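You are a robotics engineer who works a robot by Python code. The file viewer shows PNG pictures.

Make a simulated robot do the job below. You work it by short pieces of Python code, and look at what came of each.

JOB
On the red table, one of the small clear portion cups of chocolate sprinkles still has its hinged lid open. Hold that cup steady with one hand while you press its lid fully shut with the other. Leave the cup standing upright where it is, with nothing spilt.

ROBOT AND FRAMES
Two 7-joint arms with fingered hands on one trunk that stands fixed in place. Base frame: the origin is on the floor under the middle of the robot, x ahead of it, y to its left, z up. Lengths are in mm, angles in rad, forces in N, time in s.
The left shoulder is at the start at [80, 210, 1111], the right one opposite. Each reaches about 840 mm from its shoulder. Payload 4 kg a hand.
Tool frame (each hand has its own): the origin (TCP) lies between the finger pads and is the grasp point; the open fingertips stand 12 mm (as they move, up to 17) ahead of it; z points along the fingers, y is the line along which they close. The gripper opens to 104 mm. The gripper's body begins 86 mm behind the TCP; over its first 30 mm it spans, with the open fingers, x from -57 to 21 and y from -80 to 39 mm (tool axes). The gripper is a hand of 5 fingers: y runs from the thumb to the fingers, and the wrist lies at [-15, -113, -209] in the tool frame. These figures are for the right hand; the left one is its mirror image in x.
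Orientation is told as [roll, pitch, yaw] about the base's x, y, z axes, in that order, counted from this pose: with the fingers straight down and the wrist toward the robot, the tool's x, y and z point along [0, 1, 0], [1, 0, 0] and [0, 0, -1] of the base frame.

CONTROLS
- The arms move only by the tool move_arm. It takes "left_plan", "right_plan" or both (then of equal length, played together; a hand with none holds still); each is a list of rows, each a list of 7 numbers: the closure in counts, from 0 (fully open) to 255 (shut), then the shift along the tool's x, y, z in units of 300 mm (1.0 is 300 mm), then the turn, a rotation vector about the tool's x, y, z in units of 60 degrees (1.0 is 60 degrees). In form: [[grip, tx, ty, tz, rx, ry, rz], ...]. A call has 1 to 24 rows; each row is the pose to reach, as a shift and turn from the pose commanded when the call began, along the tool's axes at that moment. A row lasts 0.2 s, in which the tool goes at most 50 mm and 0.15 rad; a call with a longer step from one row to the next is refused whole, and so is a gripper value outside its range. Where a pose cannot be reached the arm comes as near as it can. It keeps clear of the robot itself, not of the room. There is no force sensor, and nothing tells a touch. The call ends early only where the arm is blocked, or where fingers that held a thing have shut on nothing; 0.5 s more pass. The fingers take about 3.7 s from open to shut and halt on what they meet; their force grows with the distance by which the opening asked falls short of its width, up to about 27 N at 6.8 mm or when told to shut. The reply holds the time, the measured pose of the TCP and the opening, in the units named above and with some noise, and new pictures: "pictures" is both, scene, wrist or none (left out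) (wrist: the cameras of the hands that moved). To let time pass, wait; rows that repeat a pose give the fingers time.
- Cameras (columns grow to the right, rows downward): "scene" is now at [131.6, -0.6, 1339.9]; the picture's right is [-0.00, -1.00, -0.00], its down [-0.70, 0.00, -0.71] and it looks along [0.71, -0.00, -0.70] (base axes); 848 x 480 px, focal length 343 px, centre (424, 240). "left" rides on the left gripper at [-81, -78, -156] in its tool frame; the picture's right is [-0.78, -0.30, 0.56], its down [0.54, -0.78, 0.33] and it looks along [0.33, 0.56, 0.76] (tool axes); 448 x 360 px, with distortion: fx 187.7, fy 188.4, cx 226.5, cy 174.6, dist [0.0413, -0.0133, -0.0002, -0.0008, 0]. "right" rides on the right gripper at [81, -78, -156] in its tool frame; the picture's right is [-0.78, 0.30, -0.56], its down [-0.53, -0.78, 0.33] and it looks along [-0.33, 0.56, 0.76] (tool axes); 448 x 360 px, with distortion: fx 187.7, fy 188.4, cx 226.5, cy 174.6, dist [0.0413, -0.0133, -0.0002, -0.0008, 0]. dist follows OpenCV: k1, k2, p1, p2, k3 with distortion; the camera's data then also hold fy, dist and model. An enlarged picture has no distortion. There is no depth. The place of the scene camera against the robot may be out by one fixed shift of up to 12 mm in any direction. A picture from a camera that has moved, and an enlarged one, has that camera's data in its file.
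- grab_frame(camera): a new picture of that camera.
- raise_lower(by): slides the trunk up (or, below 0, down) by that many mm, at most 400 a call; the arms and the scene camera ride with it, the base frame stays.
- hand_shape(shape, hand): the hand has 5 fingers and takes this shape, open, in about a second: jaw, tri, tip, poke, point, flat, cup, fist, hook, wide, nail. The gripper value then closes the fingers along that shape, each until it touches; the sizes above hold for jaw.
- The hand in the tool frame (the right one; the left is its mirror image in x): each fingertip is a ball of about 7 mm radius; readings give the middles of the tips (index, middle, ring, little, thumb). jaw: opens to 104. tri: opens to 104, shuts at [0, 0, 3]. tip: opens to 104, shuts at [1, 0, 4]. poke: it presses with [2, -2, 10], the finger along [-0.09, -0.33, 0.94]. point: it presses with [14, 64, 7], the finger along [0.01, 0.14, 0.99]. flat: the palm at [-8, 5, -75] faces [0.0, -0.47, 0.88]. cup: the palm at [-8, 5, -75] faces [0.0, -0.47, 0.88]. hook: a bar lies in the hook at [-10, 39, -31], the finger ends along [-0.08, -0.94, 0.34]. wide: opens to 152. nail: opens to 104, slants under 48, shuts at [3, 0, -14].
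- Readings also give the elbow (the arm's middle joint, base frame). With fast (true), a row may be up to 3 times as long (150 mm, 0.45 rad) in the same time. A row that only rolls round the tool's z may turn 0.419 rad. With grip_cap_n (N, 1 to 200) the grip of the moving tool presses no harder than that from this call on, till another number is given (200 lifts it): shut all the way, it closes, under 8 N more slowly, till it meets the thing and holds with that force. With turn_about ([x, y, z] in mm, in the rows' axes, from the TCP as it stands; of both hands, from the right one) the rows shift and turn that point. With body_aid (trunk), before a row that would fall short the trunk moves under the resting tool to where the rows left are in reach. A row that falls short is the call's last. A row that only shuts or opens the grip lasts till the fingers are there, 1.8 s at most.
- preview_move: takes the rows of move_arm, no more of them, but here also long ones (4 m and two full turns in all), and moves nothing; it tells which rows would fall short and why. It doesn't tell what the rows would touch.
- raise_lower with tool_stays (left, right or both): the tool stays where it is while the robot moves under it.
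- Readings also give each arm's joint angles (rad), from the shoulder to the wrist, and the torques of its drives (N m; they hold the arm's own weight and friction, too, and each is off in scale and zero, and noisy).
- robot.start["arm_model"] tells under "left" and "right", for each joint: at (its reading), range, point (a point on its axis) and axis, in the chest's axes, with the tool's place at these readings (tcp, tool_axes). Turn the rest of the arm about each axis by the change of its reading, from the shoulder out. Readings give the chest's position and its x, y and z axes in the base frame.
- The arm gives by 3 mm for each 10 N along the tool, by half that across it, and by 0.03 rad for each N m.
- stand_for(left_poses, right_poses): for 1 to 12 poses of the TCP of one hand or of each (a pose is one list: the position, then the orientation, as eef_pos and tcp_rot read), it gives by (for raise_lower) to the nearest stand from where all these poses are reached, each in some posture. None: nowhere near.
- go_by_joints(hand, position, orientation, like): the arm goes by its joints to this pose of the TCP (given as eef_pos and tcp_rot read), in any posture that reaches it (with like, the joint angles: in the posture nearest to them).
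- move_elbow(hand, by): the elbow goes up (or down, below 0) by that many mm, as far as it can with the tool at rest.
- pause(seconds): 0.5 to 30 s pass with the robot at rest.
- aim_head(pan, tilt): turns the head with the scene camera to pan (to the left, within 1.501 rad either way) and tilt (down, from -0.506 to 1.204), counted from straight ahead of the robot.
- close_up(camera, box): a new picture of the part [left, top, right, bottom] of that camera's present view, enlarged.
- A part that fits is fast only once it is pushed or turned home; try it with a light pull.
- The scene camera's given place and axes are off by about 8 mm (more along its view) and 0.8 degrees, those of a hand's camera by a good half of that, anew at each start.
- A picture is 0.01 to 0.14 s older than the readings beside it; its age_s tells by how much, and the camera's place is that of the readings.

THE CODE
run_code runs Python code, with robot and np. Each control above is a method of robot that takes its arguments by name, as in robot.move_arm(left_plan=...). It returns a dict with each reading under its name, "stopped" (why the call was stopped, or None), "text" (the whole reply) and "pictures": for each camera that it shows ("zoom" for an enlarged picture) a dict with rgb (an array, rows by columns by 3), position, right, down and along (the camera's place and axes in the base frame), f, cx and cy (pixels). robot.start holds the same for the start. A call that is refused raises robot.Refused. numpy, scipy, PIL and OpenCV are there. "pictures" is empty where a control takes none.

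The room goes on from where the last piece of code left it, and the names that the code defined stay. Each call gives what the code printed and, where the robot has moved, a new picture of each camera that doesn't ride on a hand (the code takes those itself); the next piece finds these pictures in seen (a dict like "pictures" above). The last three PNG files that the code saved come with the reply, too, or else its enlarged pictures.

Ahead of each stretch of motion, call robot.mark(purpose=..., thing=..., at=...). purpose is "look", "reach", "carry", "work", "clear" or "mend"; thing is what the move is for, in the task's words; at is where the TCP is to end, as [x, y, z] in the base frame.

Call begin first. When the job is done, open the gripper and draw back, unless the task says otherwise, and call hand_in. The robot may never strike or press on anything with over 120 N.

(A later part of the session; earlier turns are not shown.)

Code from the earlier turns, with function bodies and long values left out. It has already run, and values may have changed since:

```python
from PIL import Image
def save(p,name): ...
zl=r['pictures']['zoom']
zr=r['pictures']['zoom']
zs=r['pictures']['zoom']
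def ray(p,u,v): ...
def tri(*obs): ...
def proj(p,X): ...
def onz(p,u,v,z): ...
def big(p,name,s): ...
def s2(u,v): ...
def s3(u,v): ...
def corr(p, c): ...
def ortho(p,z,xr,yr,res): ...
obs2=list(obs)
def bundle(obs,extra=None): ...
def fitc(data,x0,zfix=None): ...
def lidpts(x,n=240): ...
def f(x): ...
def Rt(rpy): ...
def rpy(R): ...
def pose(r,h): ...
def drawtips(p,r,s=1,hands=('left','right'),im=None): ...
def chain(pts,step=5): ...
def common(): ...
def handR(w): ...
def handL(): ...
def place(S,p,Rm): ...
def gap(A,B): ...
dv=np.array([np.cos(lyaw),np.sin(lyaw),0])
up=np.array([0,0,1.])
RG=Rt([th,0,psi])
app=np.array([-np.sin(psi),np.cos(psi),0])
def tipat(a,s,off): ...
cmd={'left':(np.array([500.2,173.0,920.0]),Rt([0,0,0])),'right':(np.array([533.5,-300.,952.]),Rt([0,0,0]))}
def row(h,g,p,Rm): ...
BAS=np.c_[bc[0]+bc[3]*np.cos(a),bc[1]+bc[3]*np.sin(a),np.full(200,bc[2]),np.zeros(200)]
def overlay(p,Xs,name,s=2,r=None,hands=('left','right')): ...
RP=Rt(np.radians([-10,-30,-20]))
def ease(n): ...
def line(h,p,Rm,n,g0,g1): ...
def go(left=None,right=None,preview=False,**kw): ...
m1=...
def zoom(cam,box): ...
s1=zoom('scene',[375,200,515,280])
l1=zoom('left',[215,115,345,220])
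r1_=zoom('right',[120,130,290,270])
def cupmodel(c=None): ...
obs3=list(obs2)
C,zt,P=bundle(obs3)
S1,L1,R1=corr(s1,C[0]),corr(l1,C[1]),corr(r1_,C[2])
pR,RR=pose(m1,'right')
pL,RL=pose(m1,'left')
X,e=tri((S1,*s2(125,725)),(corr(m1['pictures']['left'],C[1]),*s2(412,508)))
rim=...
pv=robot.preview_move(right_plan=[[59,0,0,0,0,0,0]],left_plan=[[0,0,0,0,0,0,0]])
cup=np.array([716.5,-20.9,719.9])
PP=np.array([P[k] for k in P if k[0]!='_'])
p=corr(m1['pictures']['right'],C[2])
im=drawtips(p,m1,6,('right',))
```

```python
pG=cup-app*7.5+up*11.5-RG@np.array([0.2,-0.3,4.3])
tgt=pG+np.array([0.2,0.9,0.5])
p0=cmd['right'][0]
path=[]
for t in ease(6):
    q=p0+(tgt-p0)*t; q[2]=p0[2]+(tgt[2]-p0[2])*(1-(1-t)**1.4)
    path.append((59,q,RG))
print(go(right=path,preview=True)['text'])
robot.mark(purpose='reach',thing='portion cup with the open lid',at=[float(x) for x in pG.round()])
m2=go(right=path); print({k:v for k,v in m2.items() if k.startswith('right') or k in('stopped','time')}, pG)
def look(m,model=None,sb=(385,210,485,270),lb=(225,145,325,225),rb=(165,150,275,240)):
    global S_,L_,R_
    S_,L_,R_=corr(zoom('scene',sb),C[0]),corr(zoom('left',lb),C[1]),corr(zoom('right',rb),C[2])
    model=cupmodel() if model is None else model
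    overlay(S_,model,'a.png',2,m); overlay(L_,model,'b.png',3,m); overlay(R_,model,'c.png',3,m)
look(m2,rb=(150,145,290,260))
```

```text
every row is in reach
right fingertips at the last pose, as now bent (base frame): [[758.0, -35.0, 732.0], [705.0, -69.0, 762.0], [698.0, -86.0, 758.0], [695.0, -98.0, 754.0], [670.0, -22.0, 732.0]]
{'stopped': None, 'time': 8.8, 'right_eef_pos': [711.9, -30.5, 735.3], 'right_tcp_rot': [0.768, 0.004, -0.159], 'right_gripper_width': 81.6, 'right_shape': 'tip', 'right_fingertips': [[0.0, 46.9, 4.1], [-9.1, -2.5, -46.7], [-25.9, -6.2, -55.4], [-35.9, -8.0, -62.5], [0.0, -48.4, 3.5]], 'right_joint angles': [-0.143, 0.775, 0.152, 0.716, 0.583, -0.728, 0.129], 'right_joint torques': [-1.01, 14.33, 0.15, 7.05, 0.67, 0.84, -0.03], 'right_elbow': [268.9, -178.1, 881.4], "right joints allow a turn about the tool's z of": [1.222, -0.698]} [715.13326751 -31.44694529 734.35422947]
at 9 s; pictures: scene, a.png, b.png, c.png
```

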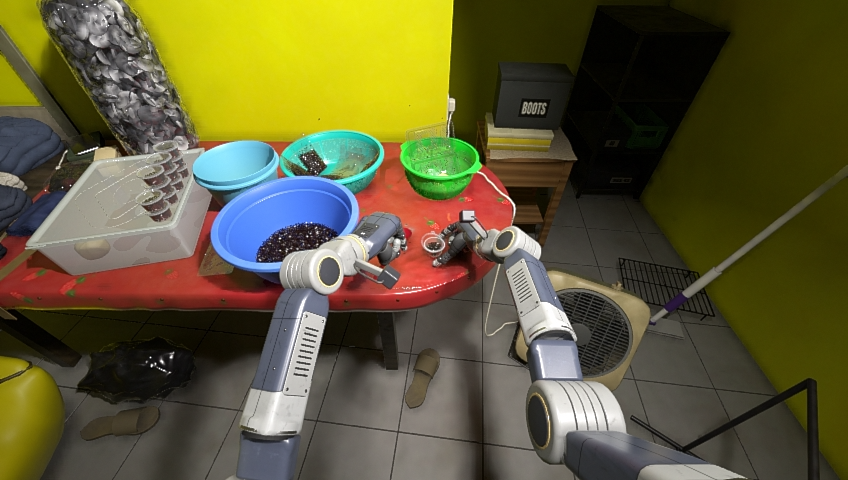

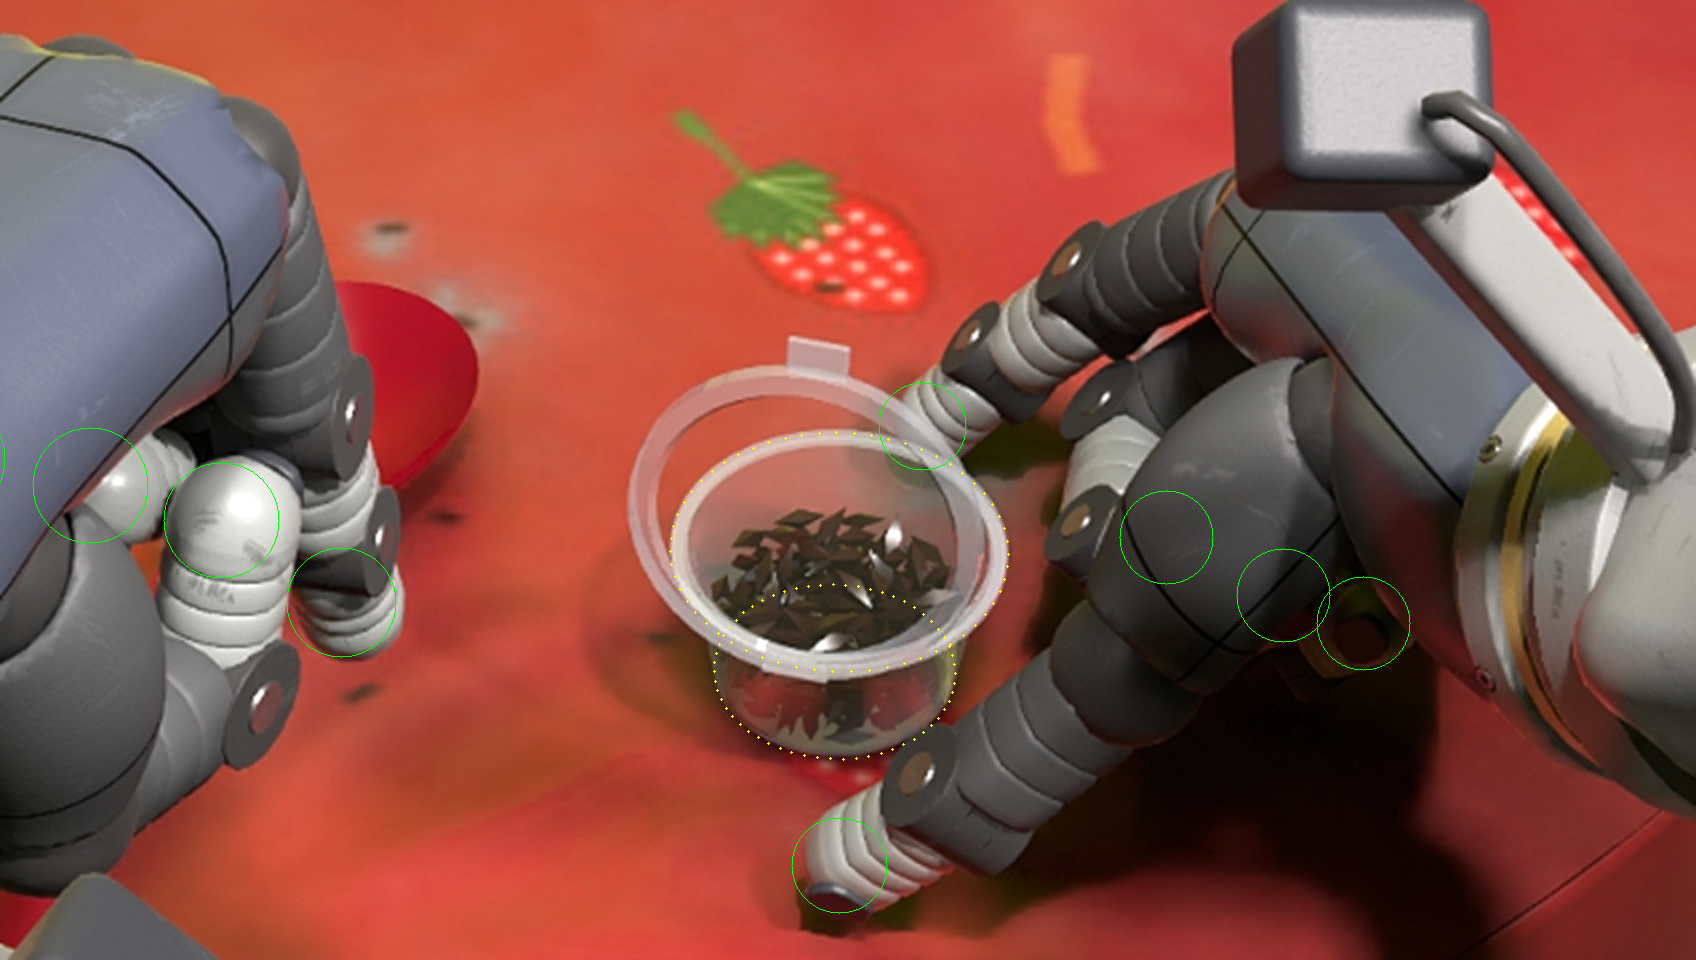

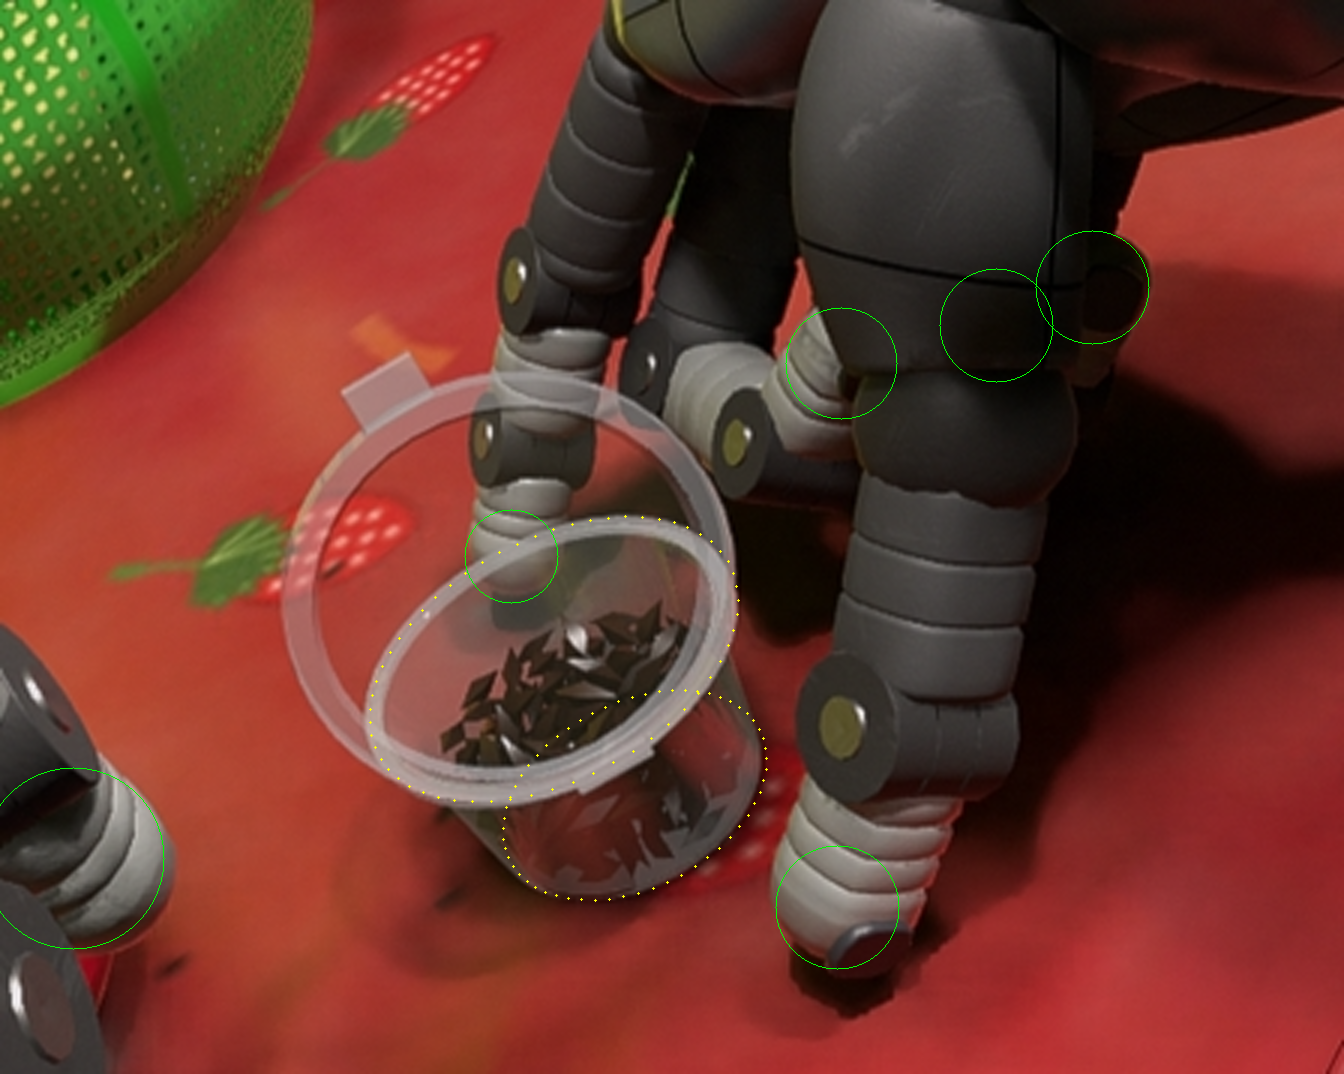

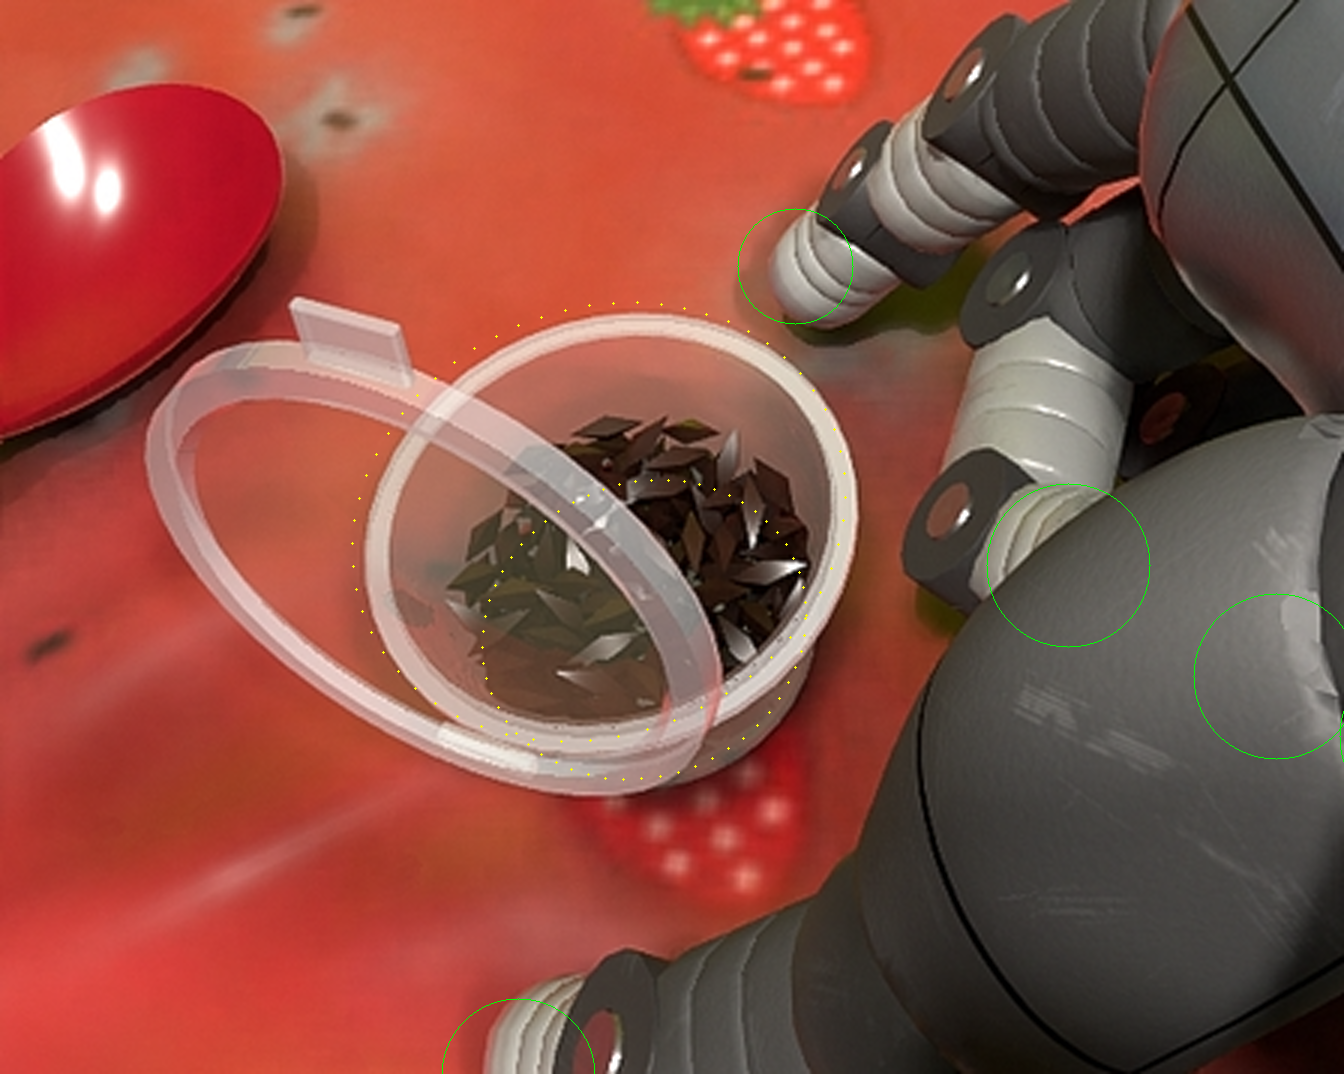

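```python
pR,RR=pose(m2,'right')
camoff=pose(m1,'right')[1].T@(m1['pictures']['right']['position']-pose(m1,'right')[0]); print(camoff)
for i in range(3):
    g=robot.grab_frame(camera='right')['pictures']['right']; print(g['position']-RR@camoff)
yv=RG[:,1]
for n,a,b,c in (('iDIP',(968,337),(483,438),(851,170)),('iPIP',(1066,258),(514,281),(962,75)),('mDIP',(1075,522),(736,441),(950,510)),('tIP',(917,772),(842,728),(598,1052)),('itip',(925,425),(515,555),(822,272)),('ttip',(850,852),(835,902),(550,1045))):
    X,e=tri((S_,*s2(*a)),(L_,*s3(*b)),(R_,*s3(*c))); d=X-cup; print(n,(RR.T@(X-pR)).round(1),X,e,'rel',np.round([d@yv,d@app,d[2]],1))
print(fitc([(R_,[s3(*q) for q in [(364,560),(400,440),(500,352),(650,313),(780,352),(858,500),(820,640),(740,715)]])],[716,-21,746,25],746.4))
print(robot.preview_move(right_plan=[[59,0,0,0,0,0,0]])['text'], cmd['right'][0])
```

```text
[  84.30642346  -76.22124493 -155.60786865]
[711.6 -34.4 734.5]
[711.6 -34.4 734.5]
[711.6 -34.4 734.5]
iDIP [  6.5  50.9 -12.1] [761.6 -42.2 748.3] [0.4, 1.1, 1.5] rel [ 47.9 -14.   28.4]
iPIP [ 10.5  48.2 -37.1] [756.7 -56.1 769.1] [0.7, 0.8, 1.4] rel [ 45.2 -28.5  49.2]
mDIP [ -4.4   5.4 -32.2] [713.3 -56.6 755.4] [0.5, 0.9, 1.4] rel [  2.4 -35.8  35.5]
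tIP [  6.4 -47.9 -19. ] [663.3 -31.4 753.6] [0.6, 0.8, 1.3] rel [-50.9 -18.7  33.7]
itip [-2.8 49.8  5.4] [761.3 -36.7 729.3] [1.0, 0.6, 1.5] rel [46.7 -8.6  9.4]
ttip [ -2.3 -44.6   4.4] [668.1 -22.  730.7] [0.7, 0.6, 0.4] rel [-47.6  -8.7  10.8]
(array([714.87676007, -22.60324572, 746.4       ,  25.76375663]), np.float64(0.19254958305002065))
every row is in reach
right fingertips at the last pose, as now bent (base frame): [[760.0, -36.0, 732.0], [705.0, -69.0, 762.0], [698.0, -86.0, 758.0], [695.0, -98.0, 754.0], [667.0, -22.0, 732.0]] [715.33326751 -30.54694529 734.85422947]
at 9 s; pictures: scene
```

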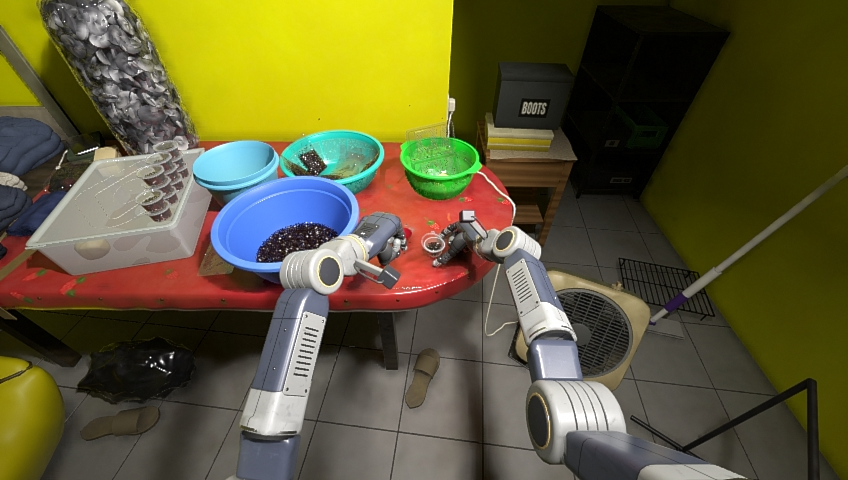

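```python
robot.mark(purpose='reach',thing='portion cup with the open lid',at=[float(x) for x in pG.round()])
m3=go(right=[(170,*cmd['right'])]*3,grip_cap_n=5)
def show(m,h): print({k:v for k,v in m.items() if (k.startswith(h+'_') and 'elbow' not in k and 'shape' not in k) or k in('stopped','time')})
show(m3,'right')
```

```text
{'stopped': None, 'time': 10.9, 'right_eef_pos': [712.0, -30.6, 735.4], 'right_tcp_rot': [0.768, 0.002, -0.159], 'right_gripper_width': 31.2, 'right_fingertips': [[-0.1, 22.4, 3.9], [-8.0, -3.7, -51.8], [-25.2, -6.2, -60.1], [-35.6, -7.6, -65.9], [-0.1, -26.3, 2.8]], 'right_joint angles': [-0.143, 0.777, 0.152, 0.716, 0.583, -0.728, 0.127], 'right_joint torques': [-0.57, 14.21, 0.13, 6.98, 0.63, 0.84, 0.0]}
at 11 s; pictures: scene
```

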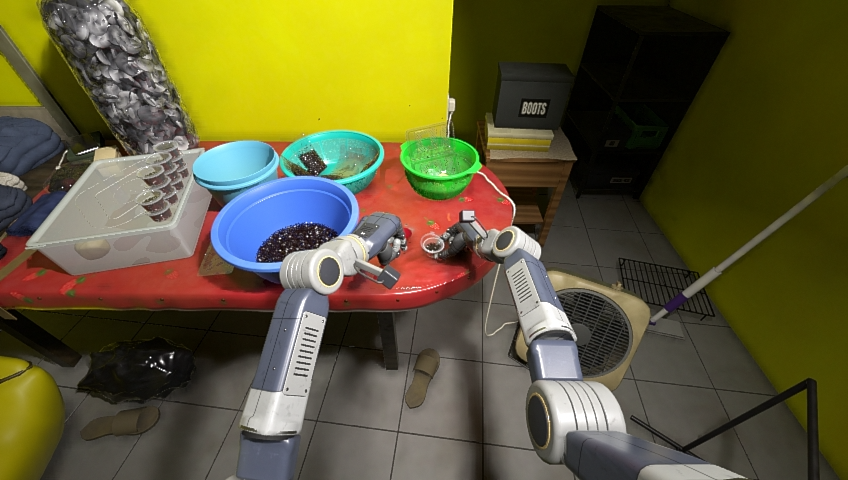

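```python
look(m3,rb=(150,145,290,260))
print(robot.preview_move(right_plan=[[170,0,0,0,0,0,0]])['text'])
```

```text
every row is in reach
right fingertips at the last pose, as now bent (base frame): [[736.0, -32.0, 732.0], [703.0, -71.0, 766.0], [698.0, -89.0, 760.0], [696.0, -100.0, 756.0], [688.0, -25.0, 732.0]]
at 11 s; pictures: scene, a.png, b.png, c.png
```

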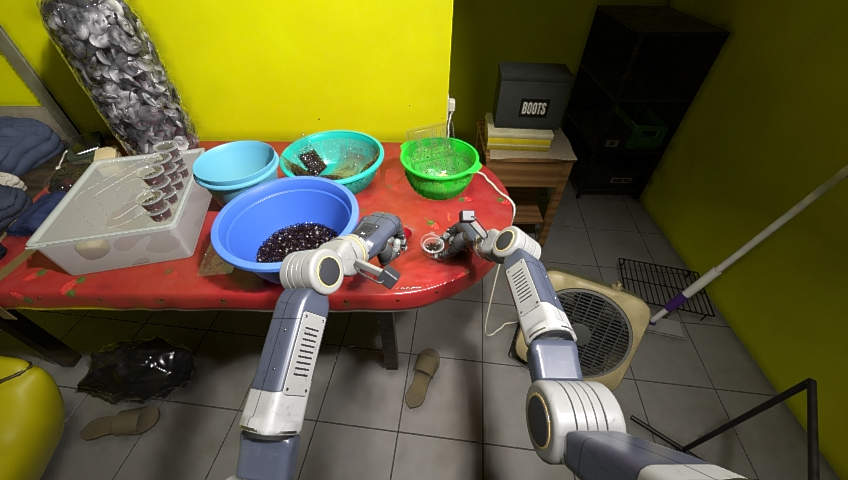

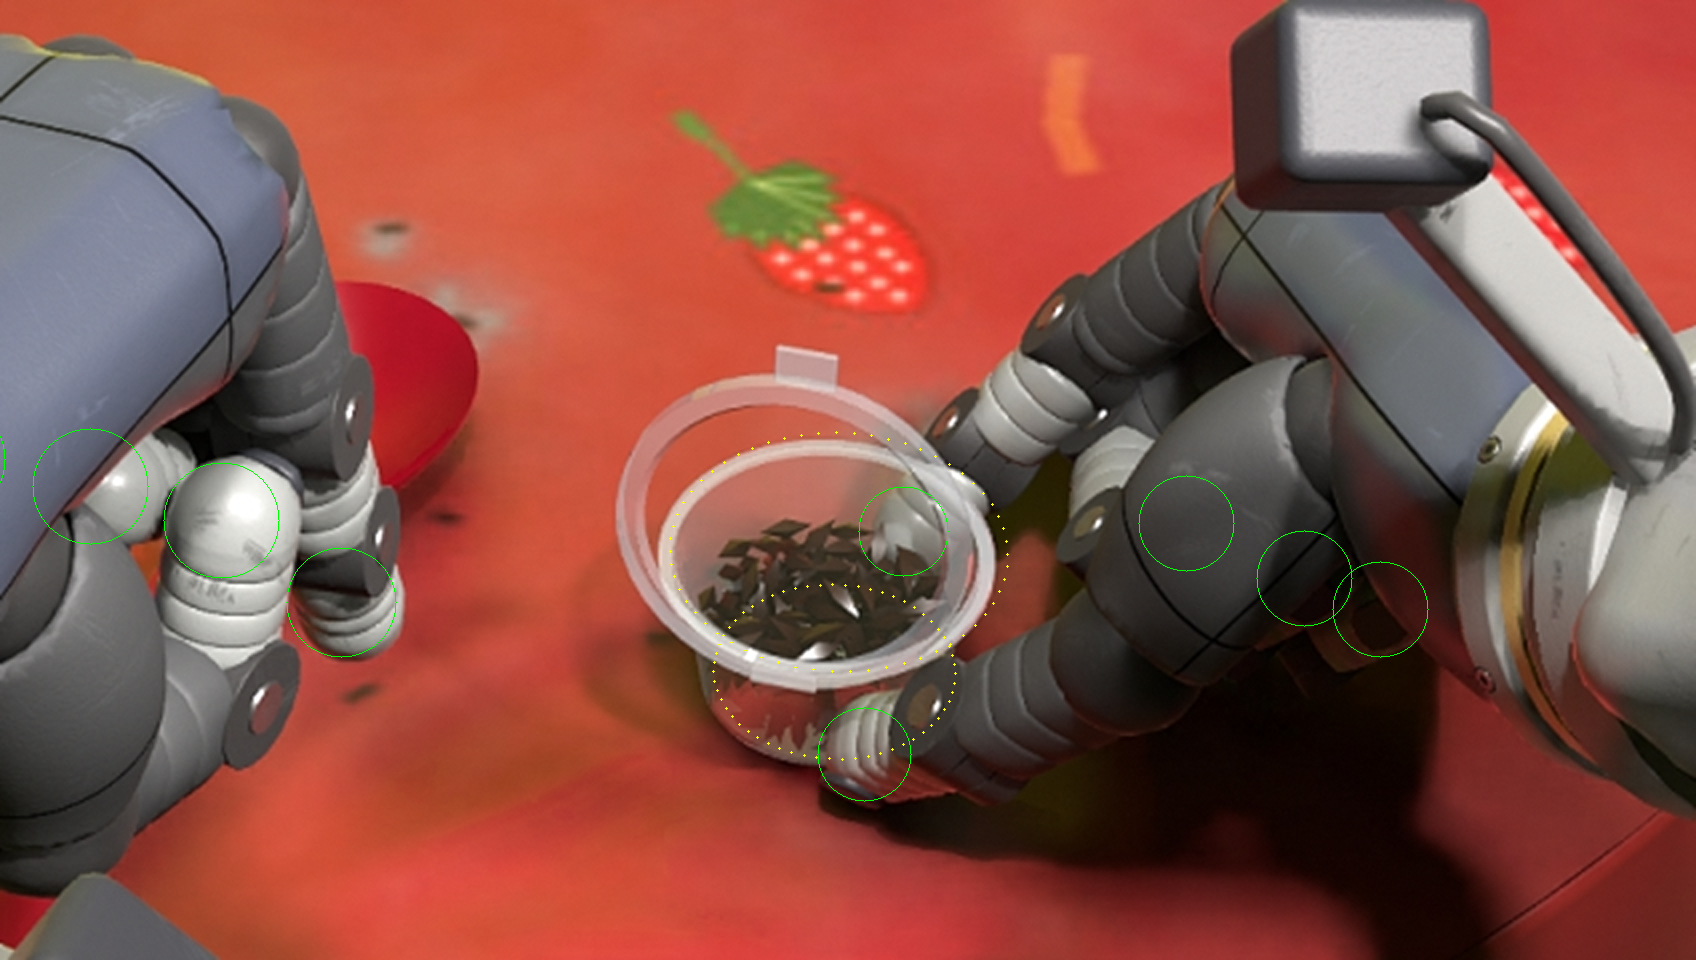

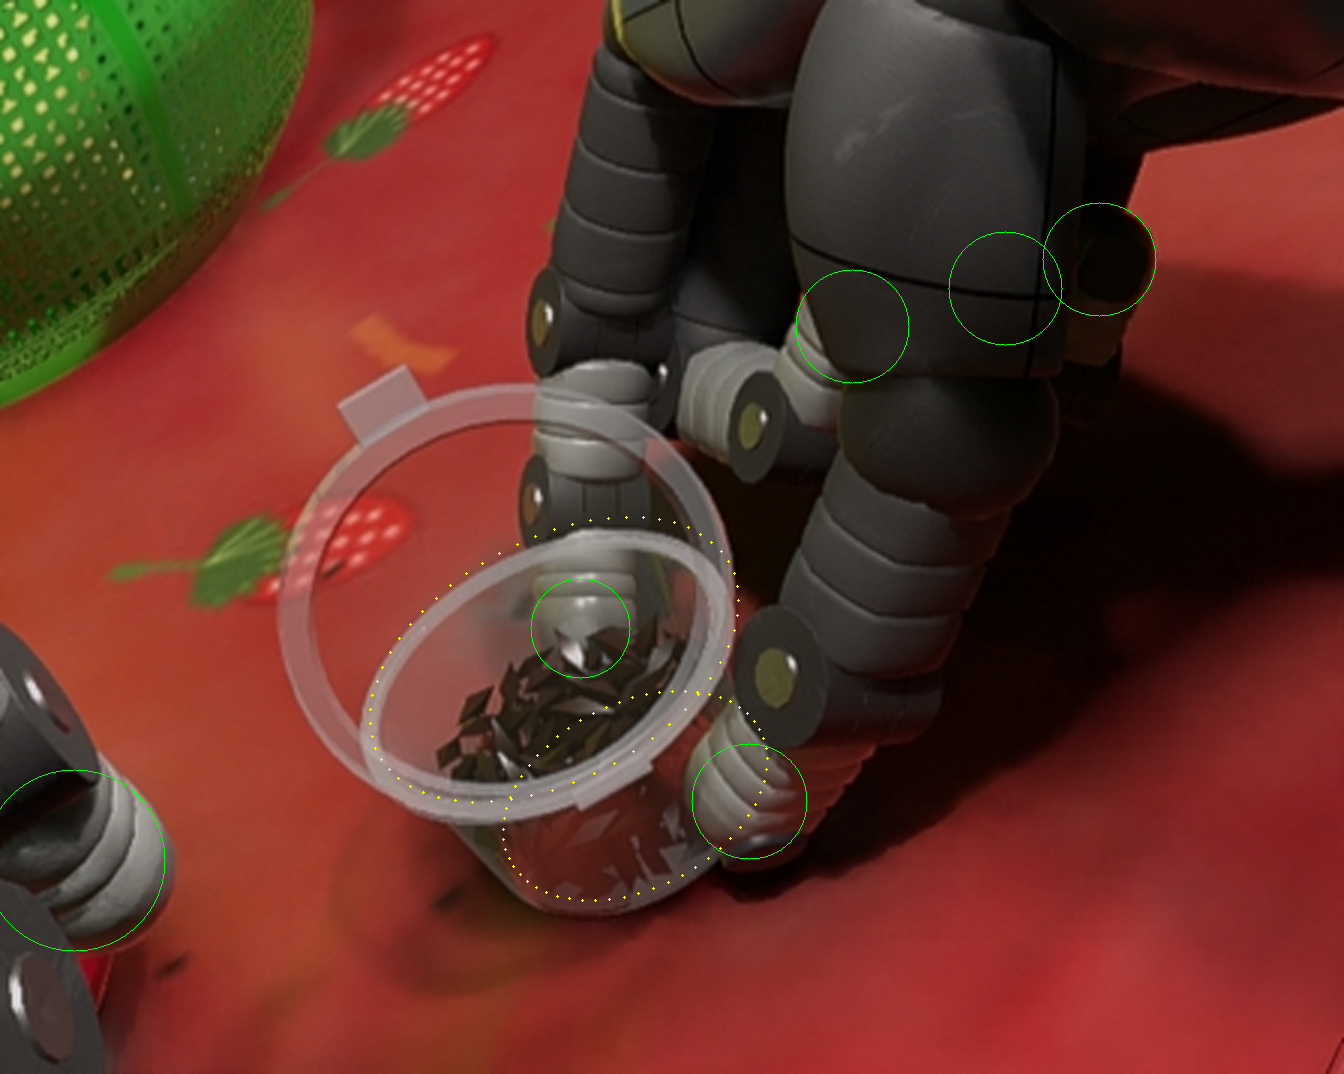

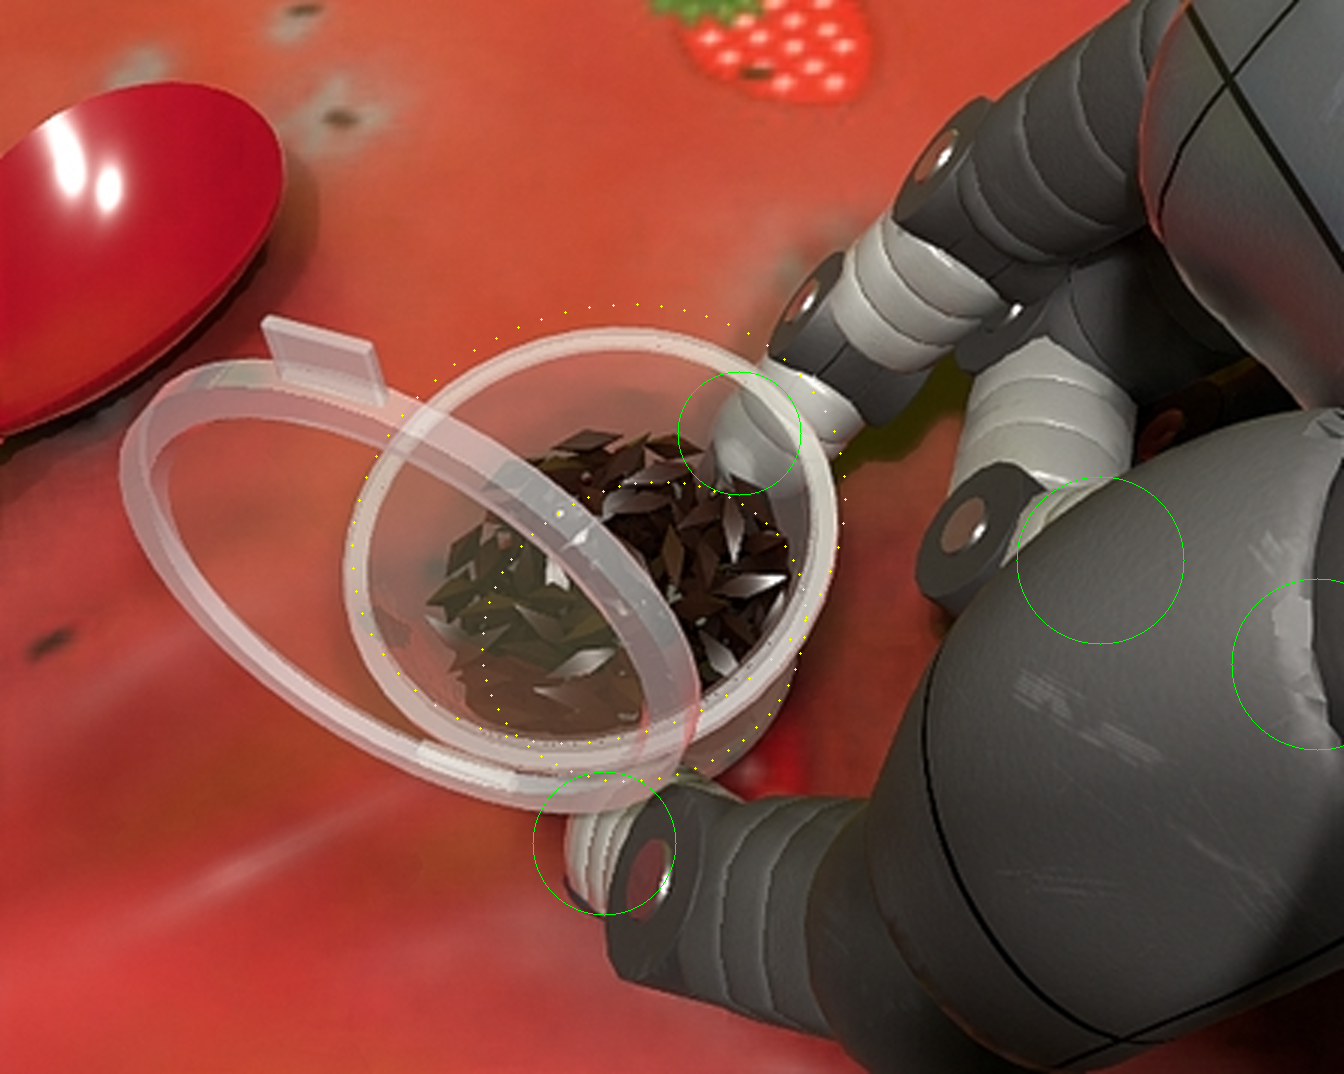

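```python
d3=[(S_,[s2(*q) for q in [(659,565),(690,490),(760,450),(830,440),(900,455),(995,560),(975,625),(900,678)]]),
(L_,[s3(*q) for q in [(361,735),(400,650),(480,575),(560,535),(630,529),(700,555),(732,610)]]),
(R_,[s3(*q) for q in [(343,575),(380,460),(480,366),(630,326),(760,366),(838,520),(800,655),(720,728)]])]
for d in d3: print(fitc([d],[716,-21,746,25],746.4))
t1=tri((S_,*s2(777,346)),(L_,*s3(338,405)),(R_,*s3(264,320))); t2=tri((S_,*s2(838,355)),(L_,*s3(405,365)),(R_,*s3(374,346))); print(t1,t2)
cup=np.array([714.3,-18.9,719.9])
hinge=cup-dv*27.5+up*26
tipL=np.array([-2.5,0.2,2.8])
def tcpL(X): return X-RP@tipL
behind=tipat(np.radians(81),42,24)
print(behind)
Lp=line('left',tcpL(behind),RP,6,0,0)
pv=go(left=Lp,preview=True); print(pv['text'])
HR=place(handR(36),cmd['right'][0],RG)
print([round(gap(HR,place(handL(),p,Rm))) for g,p,Rm in Lp],[round(gap(BAS,place(handL(),p,Rm))) for g,p,Rm in Lp])
if 'every row is in reach' in pv['text']:
    robot.mark(purpose='reach',thing="the cup's hinged lid",at=[float(x) for x in tcpL(behind).round()])
    m4=go(left=Lp); show(m4,'left'); show(m4,'right'); print(cmd['left'][0])
    look(m4,lb=(205,145,325,250),rb=(120,135,280,265))
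```

```text
(array([714.03890598, -19.16401946, 746.4       ,  25.87633128]), np.float64(0.36126892400716726))
(array([715.03875086, -18.95830015, 746.4       ,  25.42285477]), np.float64(0.516139153664192))
(array([713.35376945, -20.83238875, 746.4       ,  25.64914406]), np.float64(0.16507552553575097))
(array([699. , -10.6, 804.1]), [0.5, 0.9, 1.3]) (array([697.3, -19.3, 803.8]), [0.6, 0.9, 1.5])
[671.18660332  -7.34780018 791.13733747]
every row is in reach
left fingertips at the last pose, as now bent (base frame): [[671.0, -6.0, 791.0], [653.0, 21.0, 830.0], [654.0, 39.0, 833.0], [655.0, 52.0, 837.0], [649.0, 5.0, 828.0]]
[86, 76, 64, 54, 39, 34] [61, 64, 67, 69, 71, 72]
{'stopped': None, 'time': 12.7, 'left_eef_pos': [671.1, -4.5, 792.7], 'left_tcp_rot': [-0.171, -0.52, -0.354], 'left_gripper_width': 0.1, 'left_fingertips': [[-2.0, 0.4, 2.8], [9.5, -3.6, -46.6], [24.7, -6.2, -54.8], [36.2, -8.6, -61.4], [-6.3, -3.0, -41.7]], 'left_joint angles': [-0.199, 0.543, -0.047, 1.204, 0.44, -0.62, -0.284], 'left_joint torques': [0.49, 11.28, -0.84, 5.42, 0.53, 1.5, 0.27]}
{'stopped': None, 'time': 12.7, 'right_eef_pos': [711.9, -30.6, 735.3], 'right_tcp_rot': [0.768, 0.004, -0.159], 'right_gripper_width': 29.2, 'right_fingertips': [[-0.1, 22.4, 3.9], [-7.9, -4.3, -48.0], [-24.2, -5.6, -57.2], [-37.3, -8.0, -62.9], [-0.1, -26.3, 2.8]], 'right_joint angles': [-0.143, 0.775, 0.152, 0.717, 0.583, -0.728, 0.129], 'right_joint torques': [-0.76, 14.14, -0.11, 6.71, 0.59, 0.84, -0.04]}
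[670.94058597  -4.1208118  793.04941002]
at 13 s; pictures: scene, a.png, b.png, c.png
```

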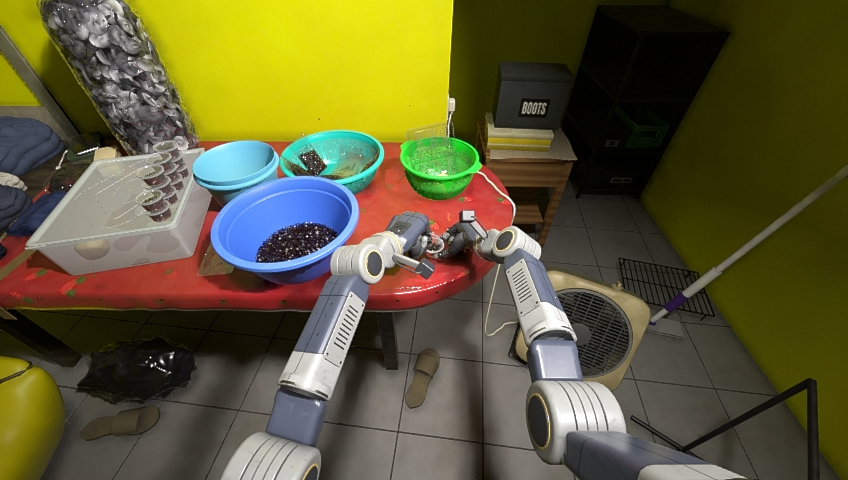

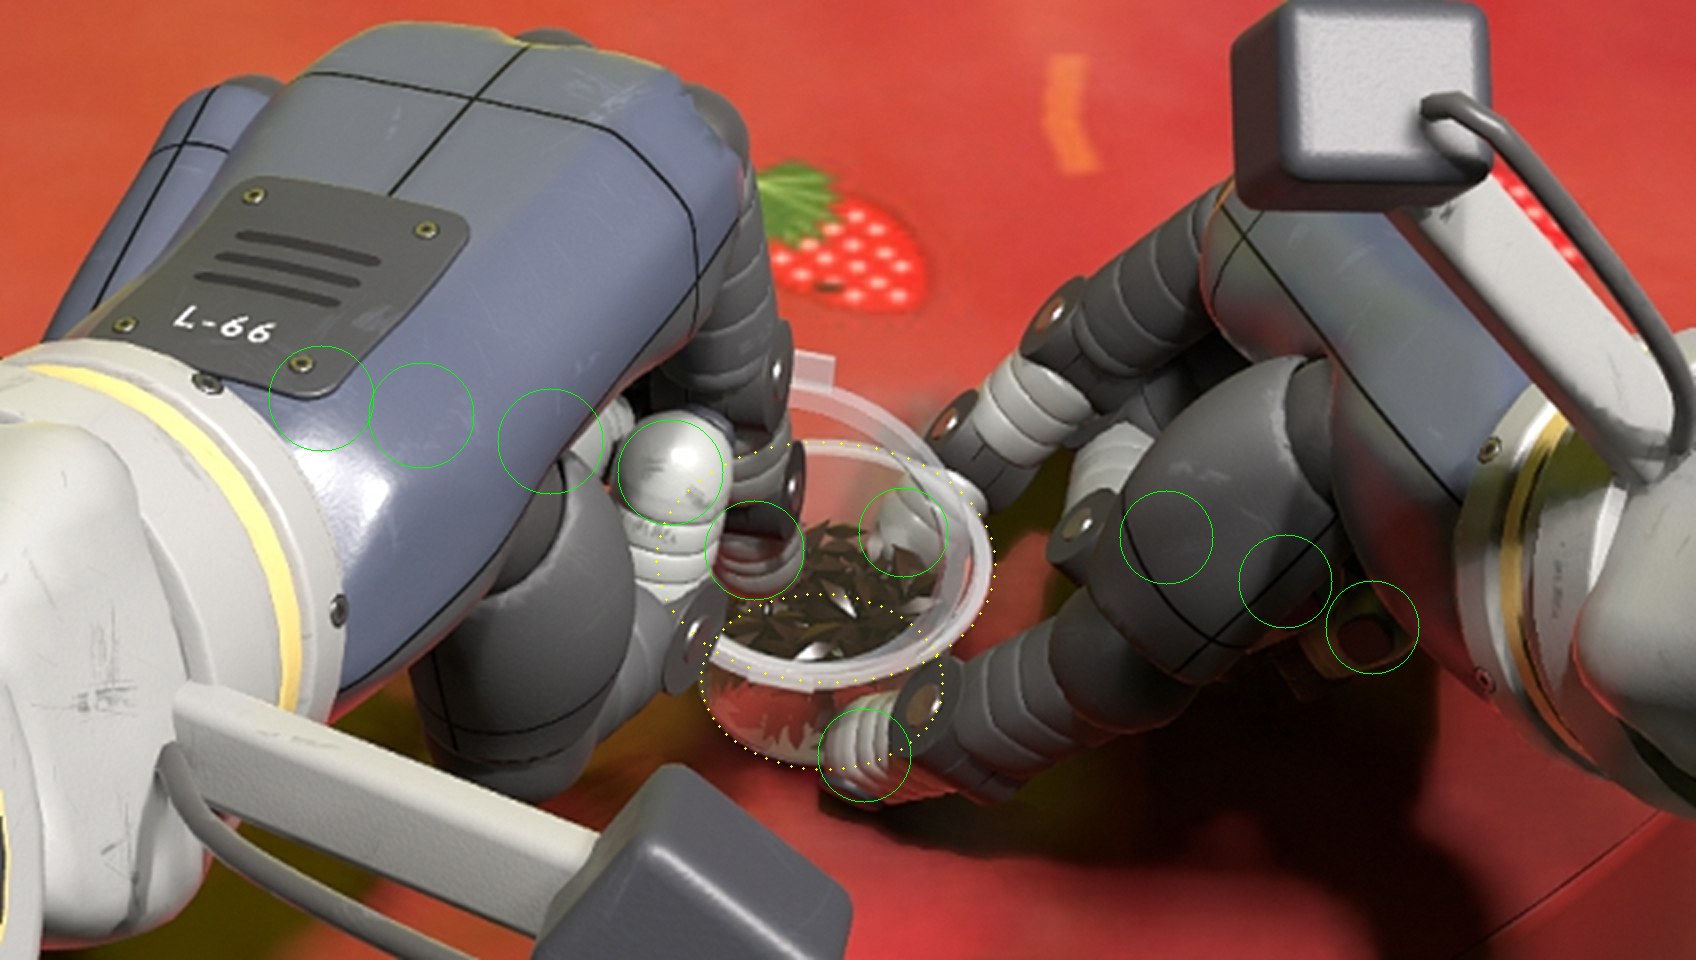

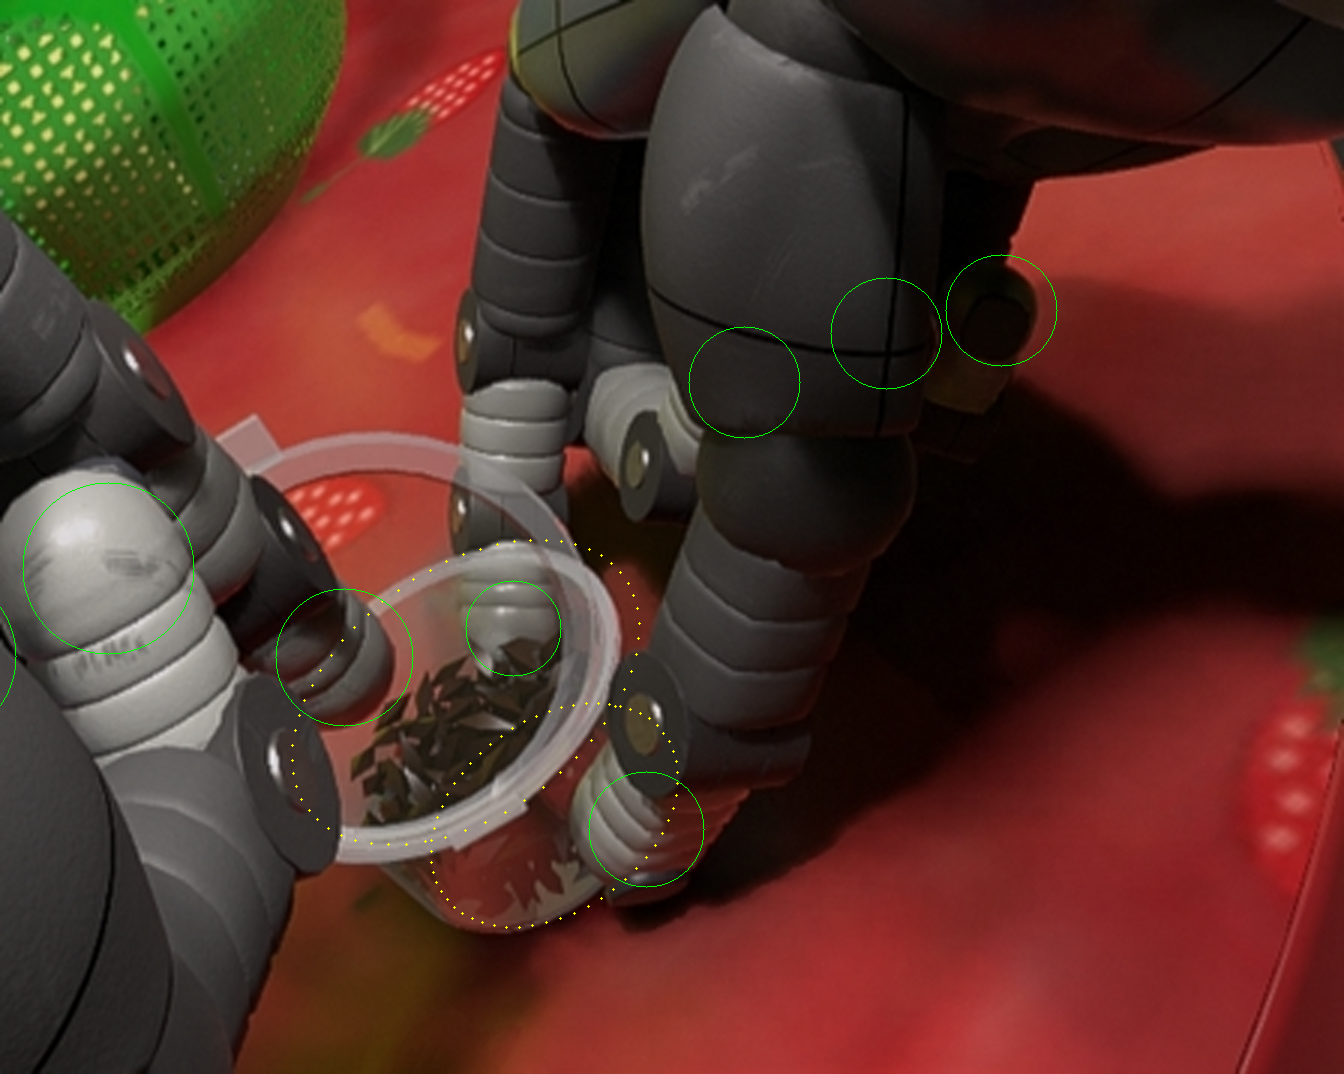

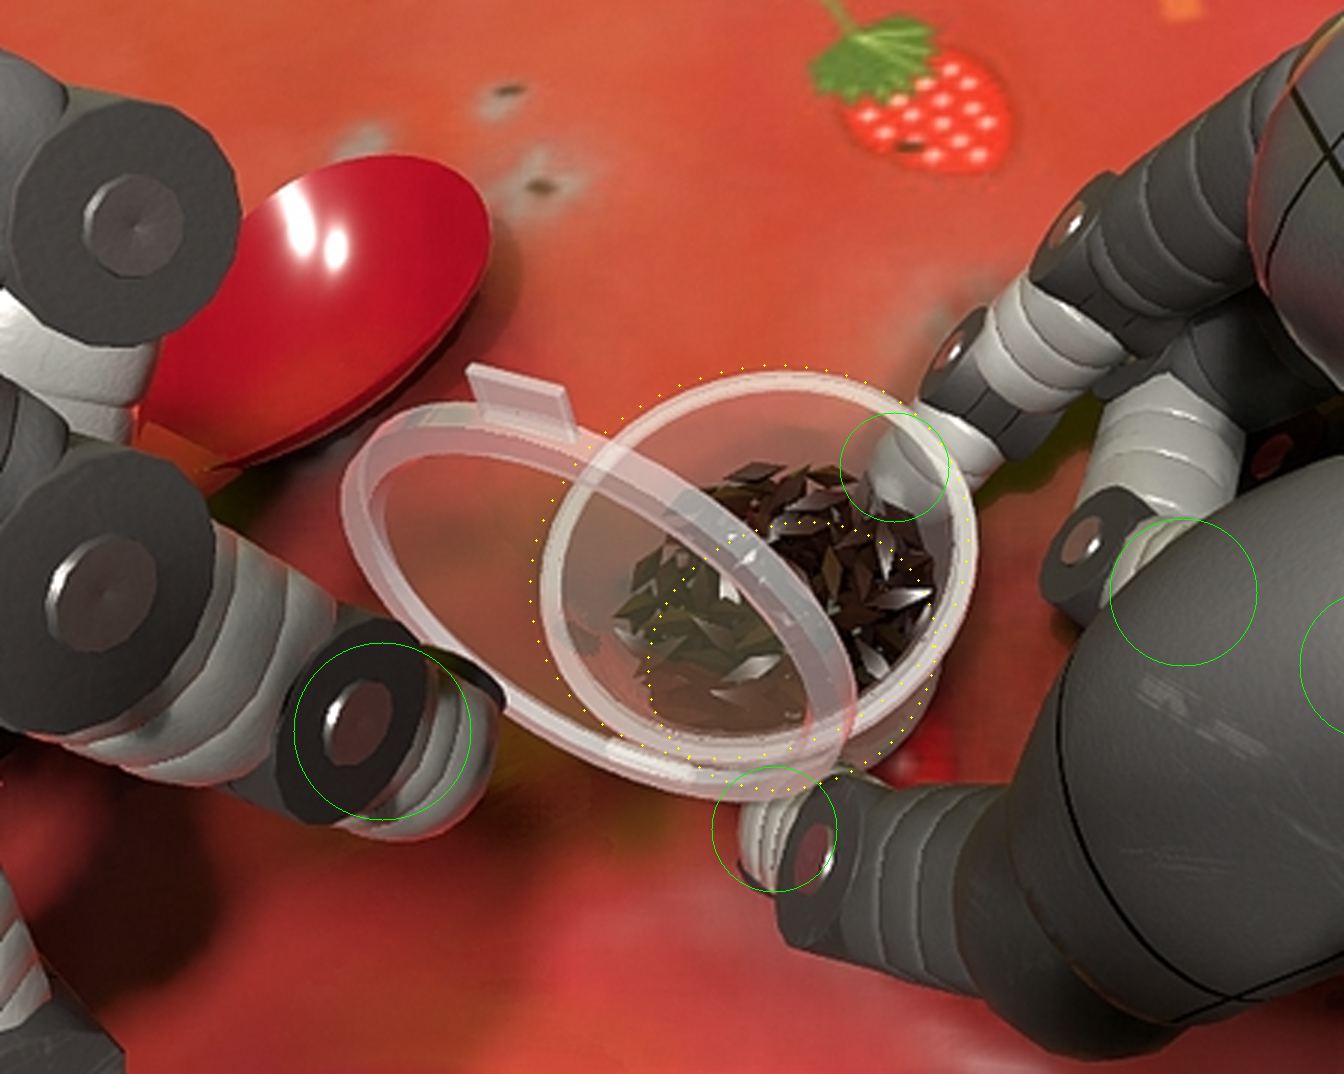

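```python
cup=np.array([714.2,-18.7,719.9]); hinge=cup-dv*27.5+up*26
way=[(81,42,18),(80,42,10),(68,42,9.5),(55,42,9.5),(42,42,9.5),(30,42,9.5),(19,42,9.5),(10,42,9.5),(4,42,9.5),(0,42,9.5)]
Lp=[(0,tcpL(tipat(np.radians(a),s,o)),RP) for a,s,o in way]
pv=go(left=Lp+[(0,Lp[-1][1]-up*12,RP)],preview=True); print(pv['text'])
print([round(gap(HR,place(handL(),p,Rm))) for g,p,Rm in Lp],[round(gap(BAS,place(handL(),p,Rm))) for g,p,Rm in Lp])
if 'every row is in reach' in pv['text']:
    robot.mark(purpose='work',thing="the cup's hinged lid",at=[float(x) for x in Lp[-1][1].round()])
    m5=go(left=Lp); show(m5,'left'); show(m5,'right'); print(cmd['left'][0])
    look(m5,lb=(195,165,305,260),rb=(160,150,270,245))
```

```text
every row is in reach
left fingertips at the last pose, as now bent (base frame): [[728.0, -22.0, 743.0], [710.0, 6.0, 782.0], [711.0, 24.0, 785.0], [712.0, 37.0, 789.0], [706.0, -10.0, 780.0]]
[32, 30, 29, 29, 29, 26, 19, 14, 11, 9] [70, 69, 67, 63, 59, 54, 50, 47, 45, 44]
{'stopped': None, 'time': 15.2, 'left_eef_pos': [729.3, -19.2, 760.2], 'left_tcp_rot': [-0.172, -0.525, -0.354], 'left_gripper_width': 0.1, 'left_fingertips': [[-2.0, 0.4, 2.8], [9.5, -3.6, -46.6], [24.7, -6.2, -54.8], [36.2, -8.6, -61.4], [-6.3, -3.0, -41.7]], 'left_joint angles': [-0.192, 0.744, -0.093, 0.777, 0.654, -0.41, -0.485], 'left_joint torques': [0.83, 11.69, -0.44, 3.98, 0.21, 0.84, 0.08]}
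{'stopped': None, 'time': 15.2, 'right_eef_pos': [712.0, -30.8, 735.4], 'right_tcp_rot': [0.768, 0.002, -0.159], 'right_gripper_width': 28.6, 'right_fingertips': [[-0.3, 22.3, 5.5], [-7.9, -4.3, -48.0], [-24.2, -5.6, -57.2], [-37.3, -8.0, -62.9], [-0.2, -25.8, 3.3]], 'right_joint angles': [-0.143, 0.777, 0.152, 0.716, 0.583, -0.728, 0.129], 'right_joint torques': [-0.78, 14.51, -0.05, 6.65, 0.66, 0.72, -0.04]}
[727.95990714 -19.22588777 757.31207256]
at 15 s; pictures: scene, a.png, b.png, c.png
```

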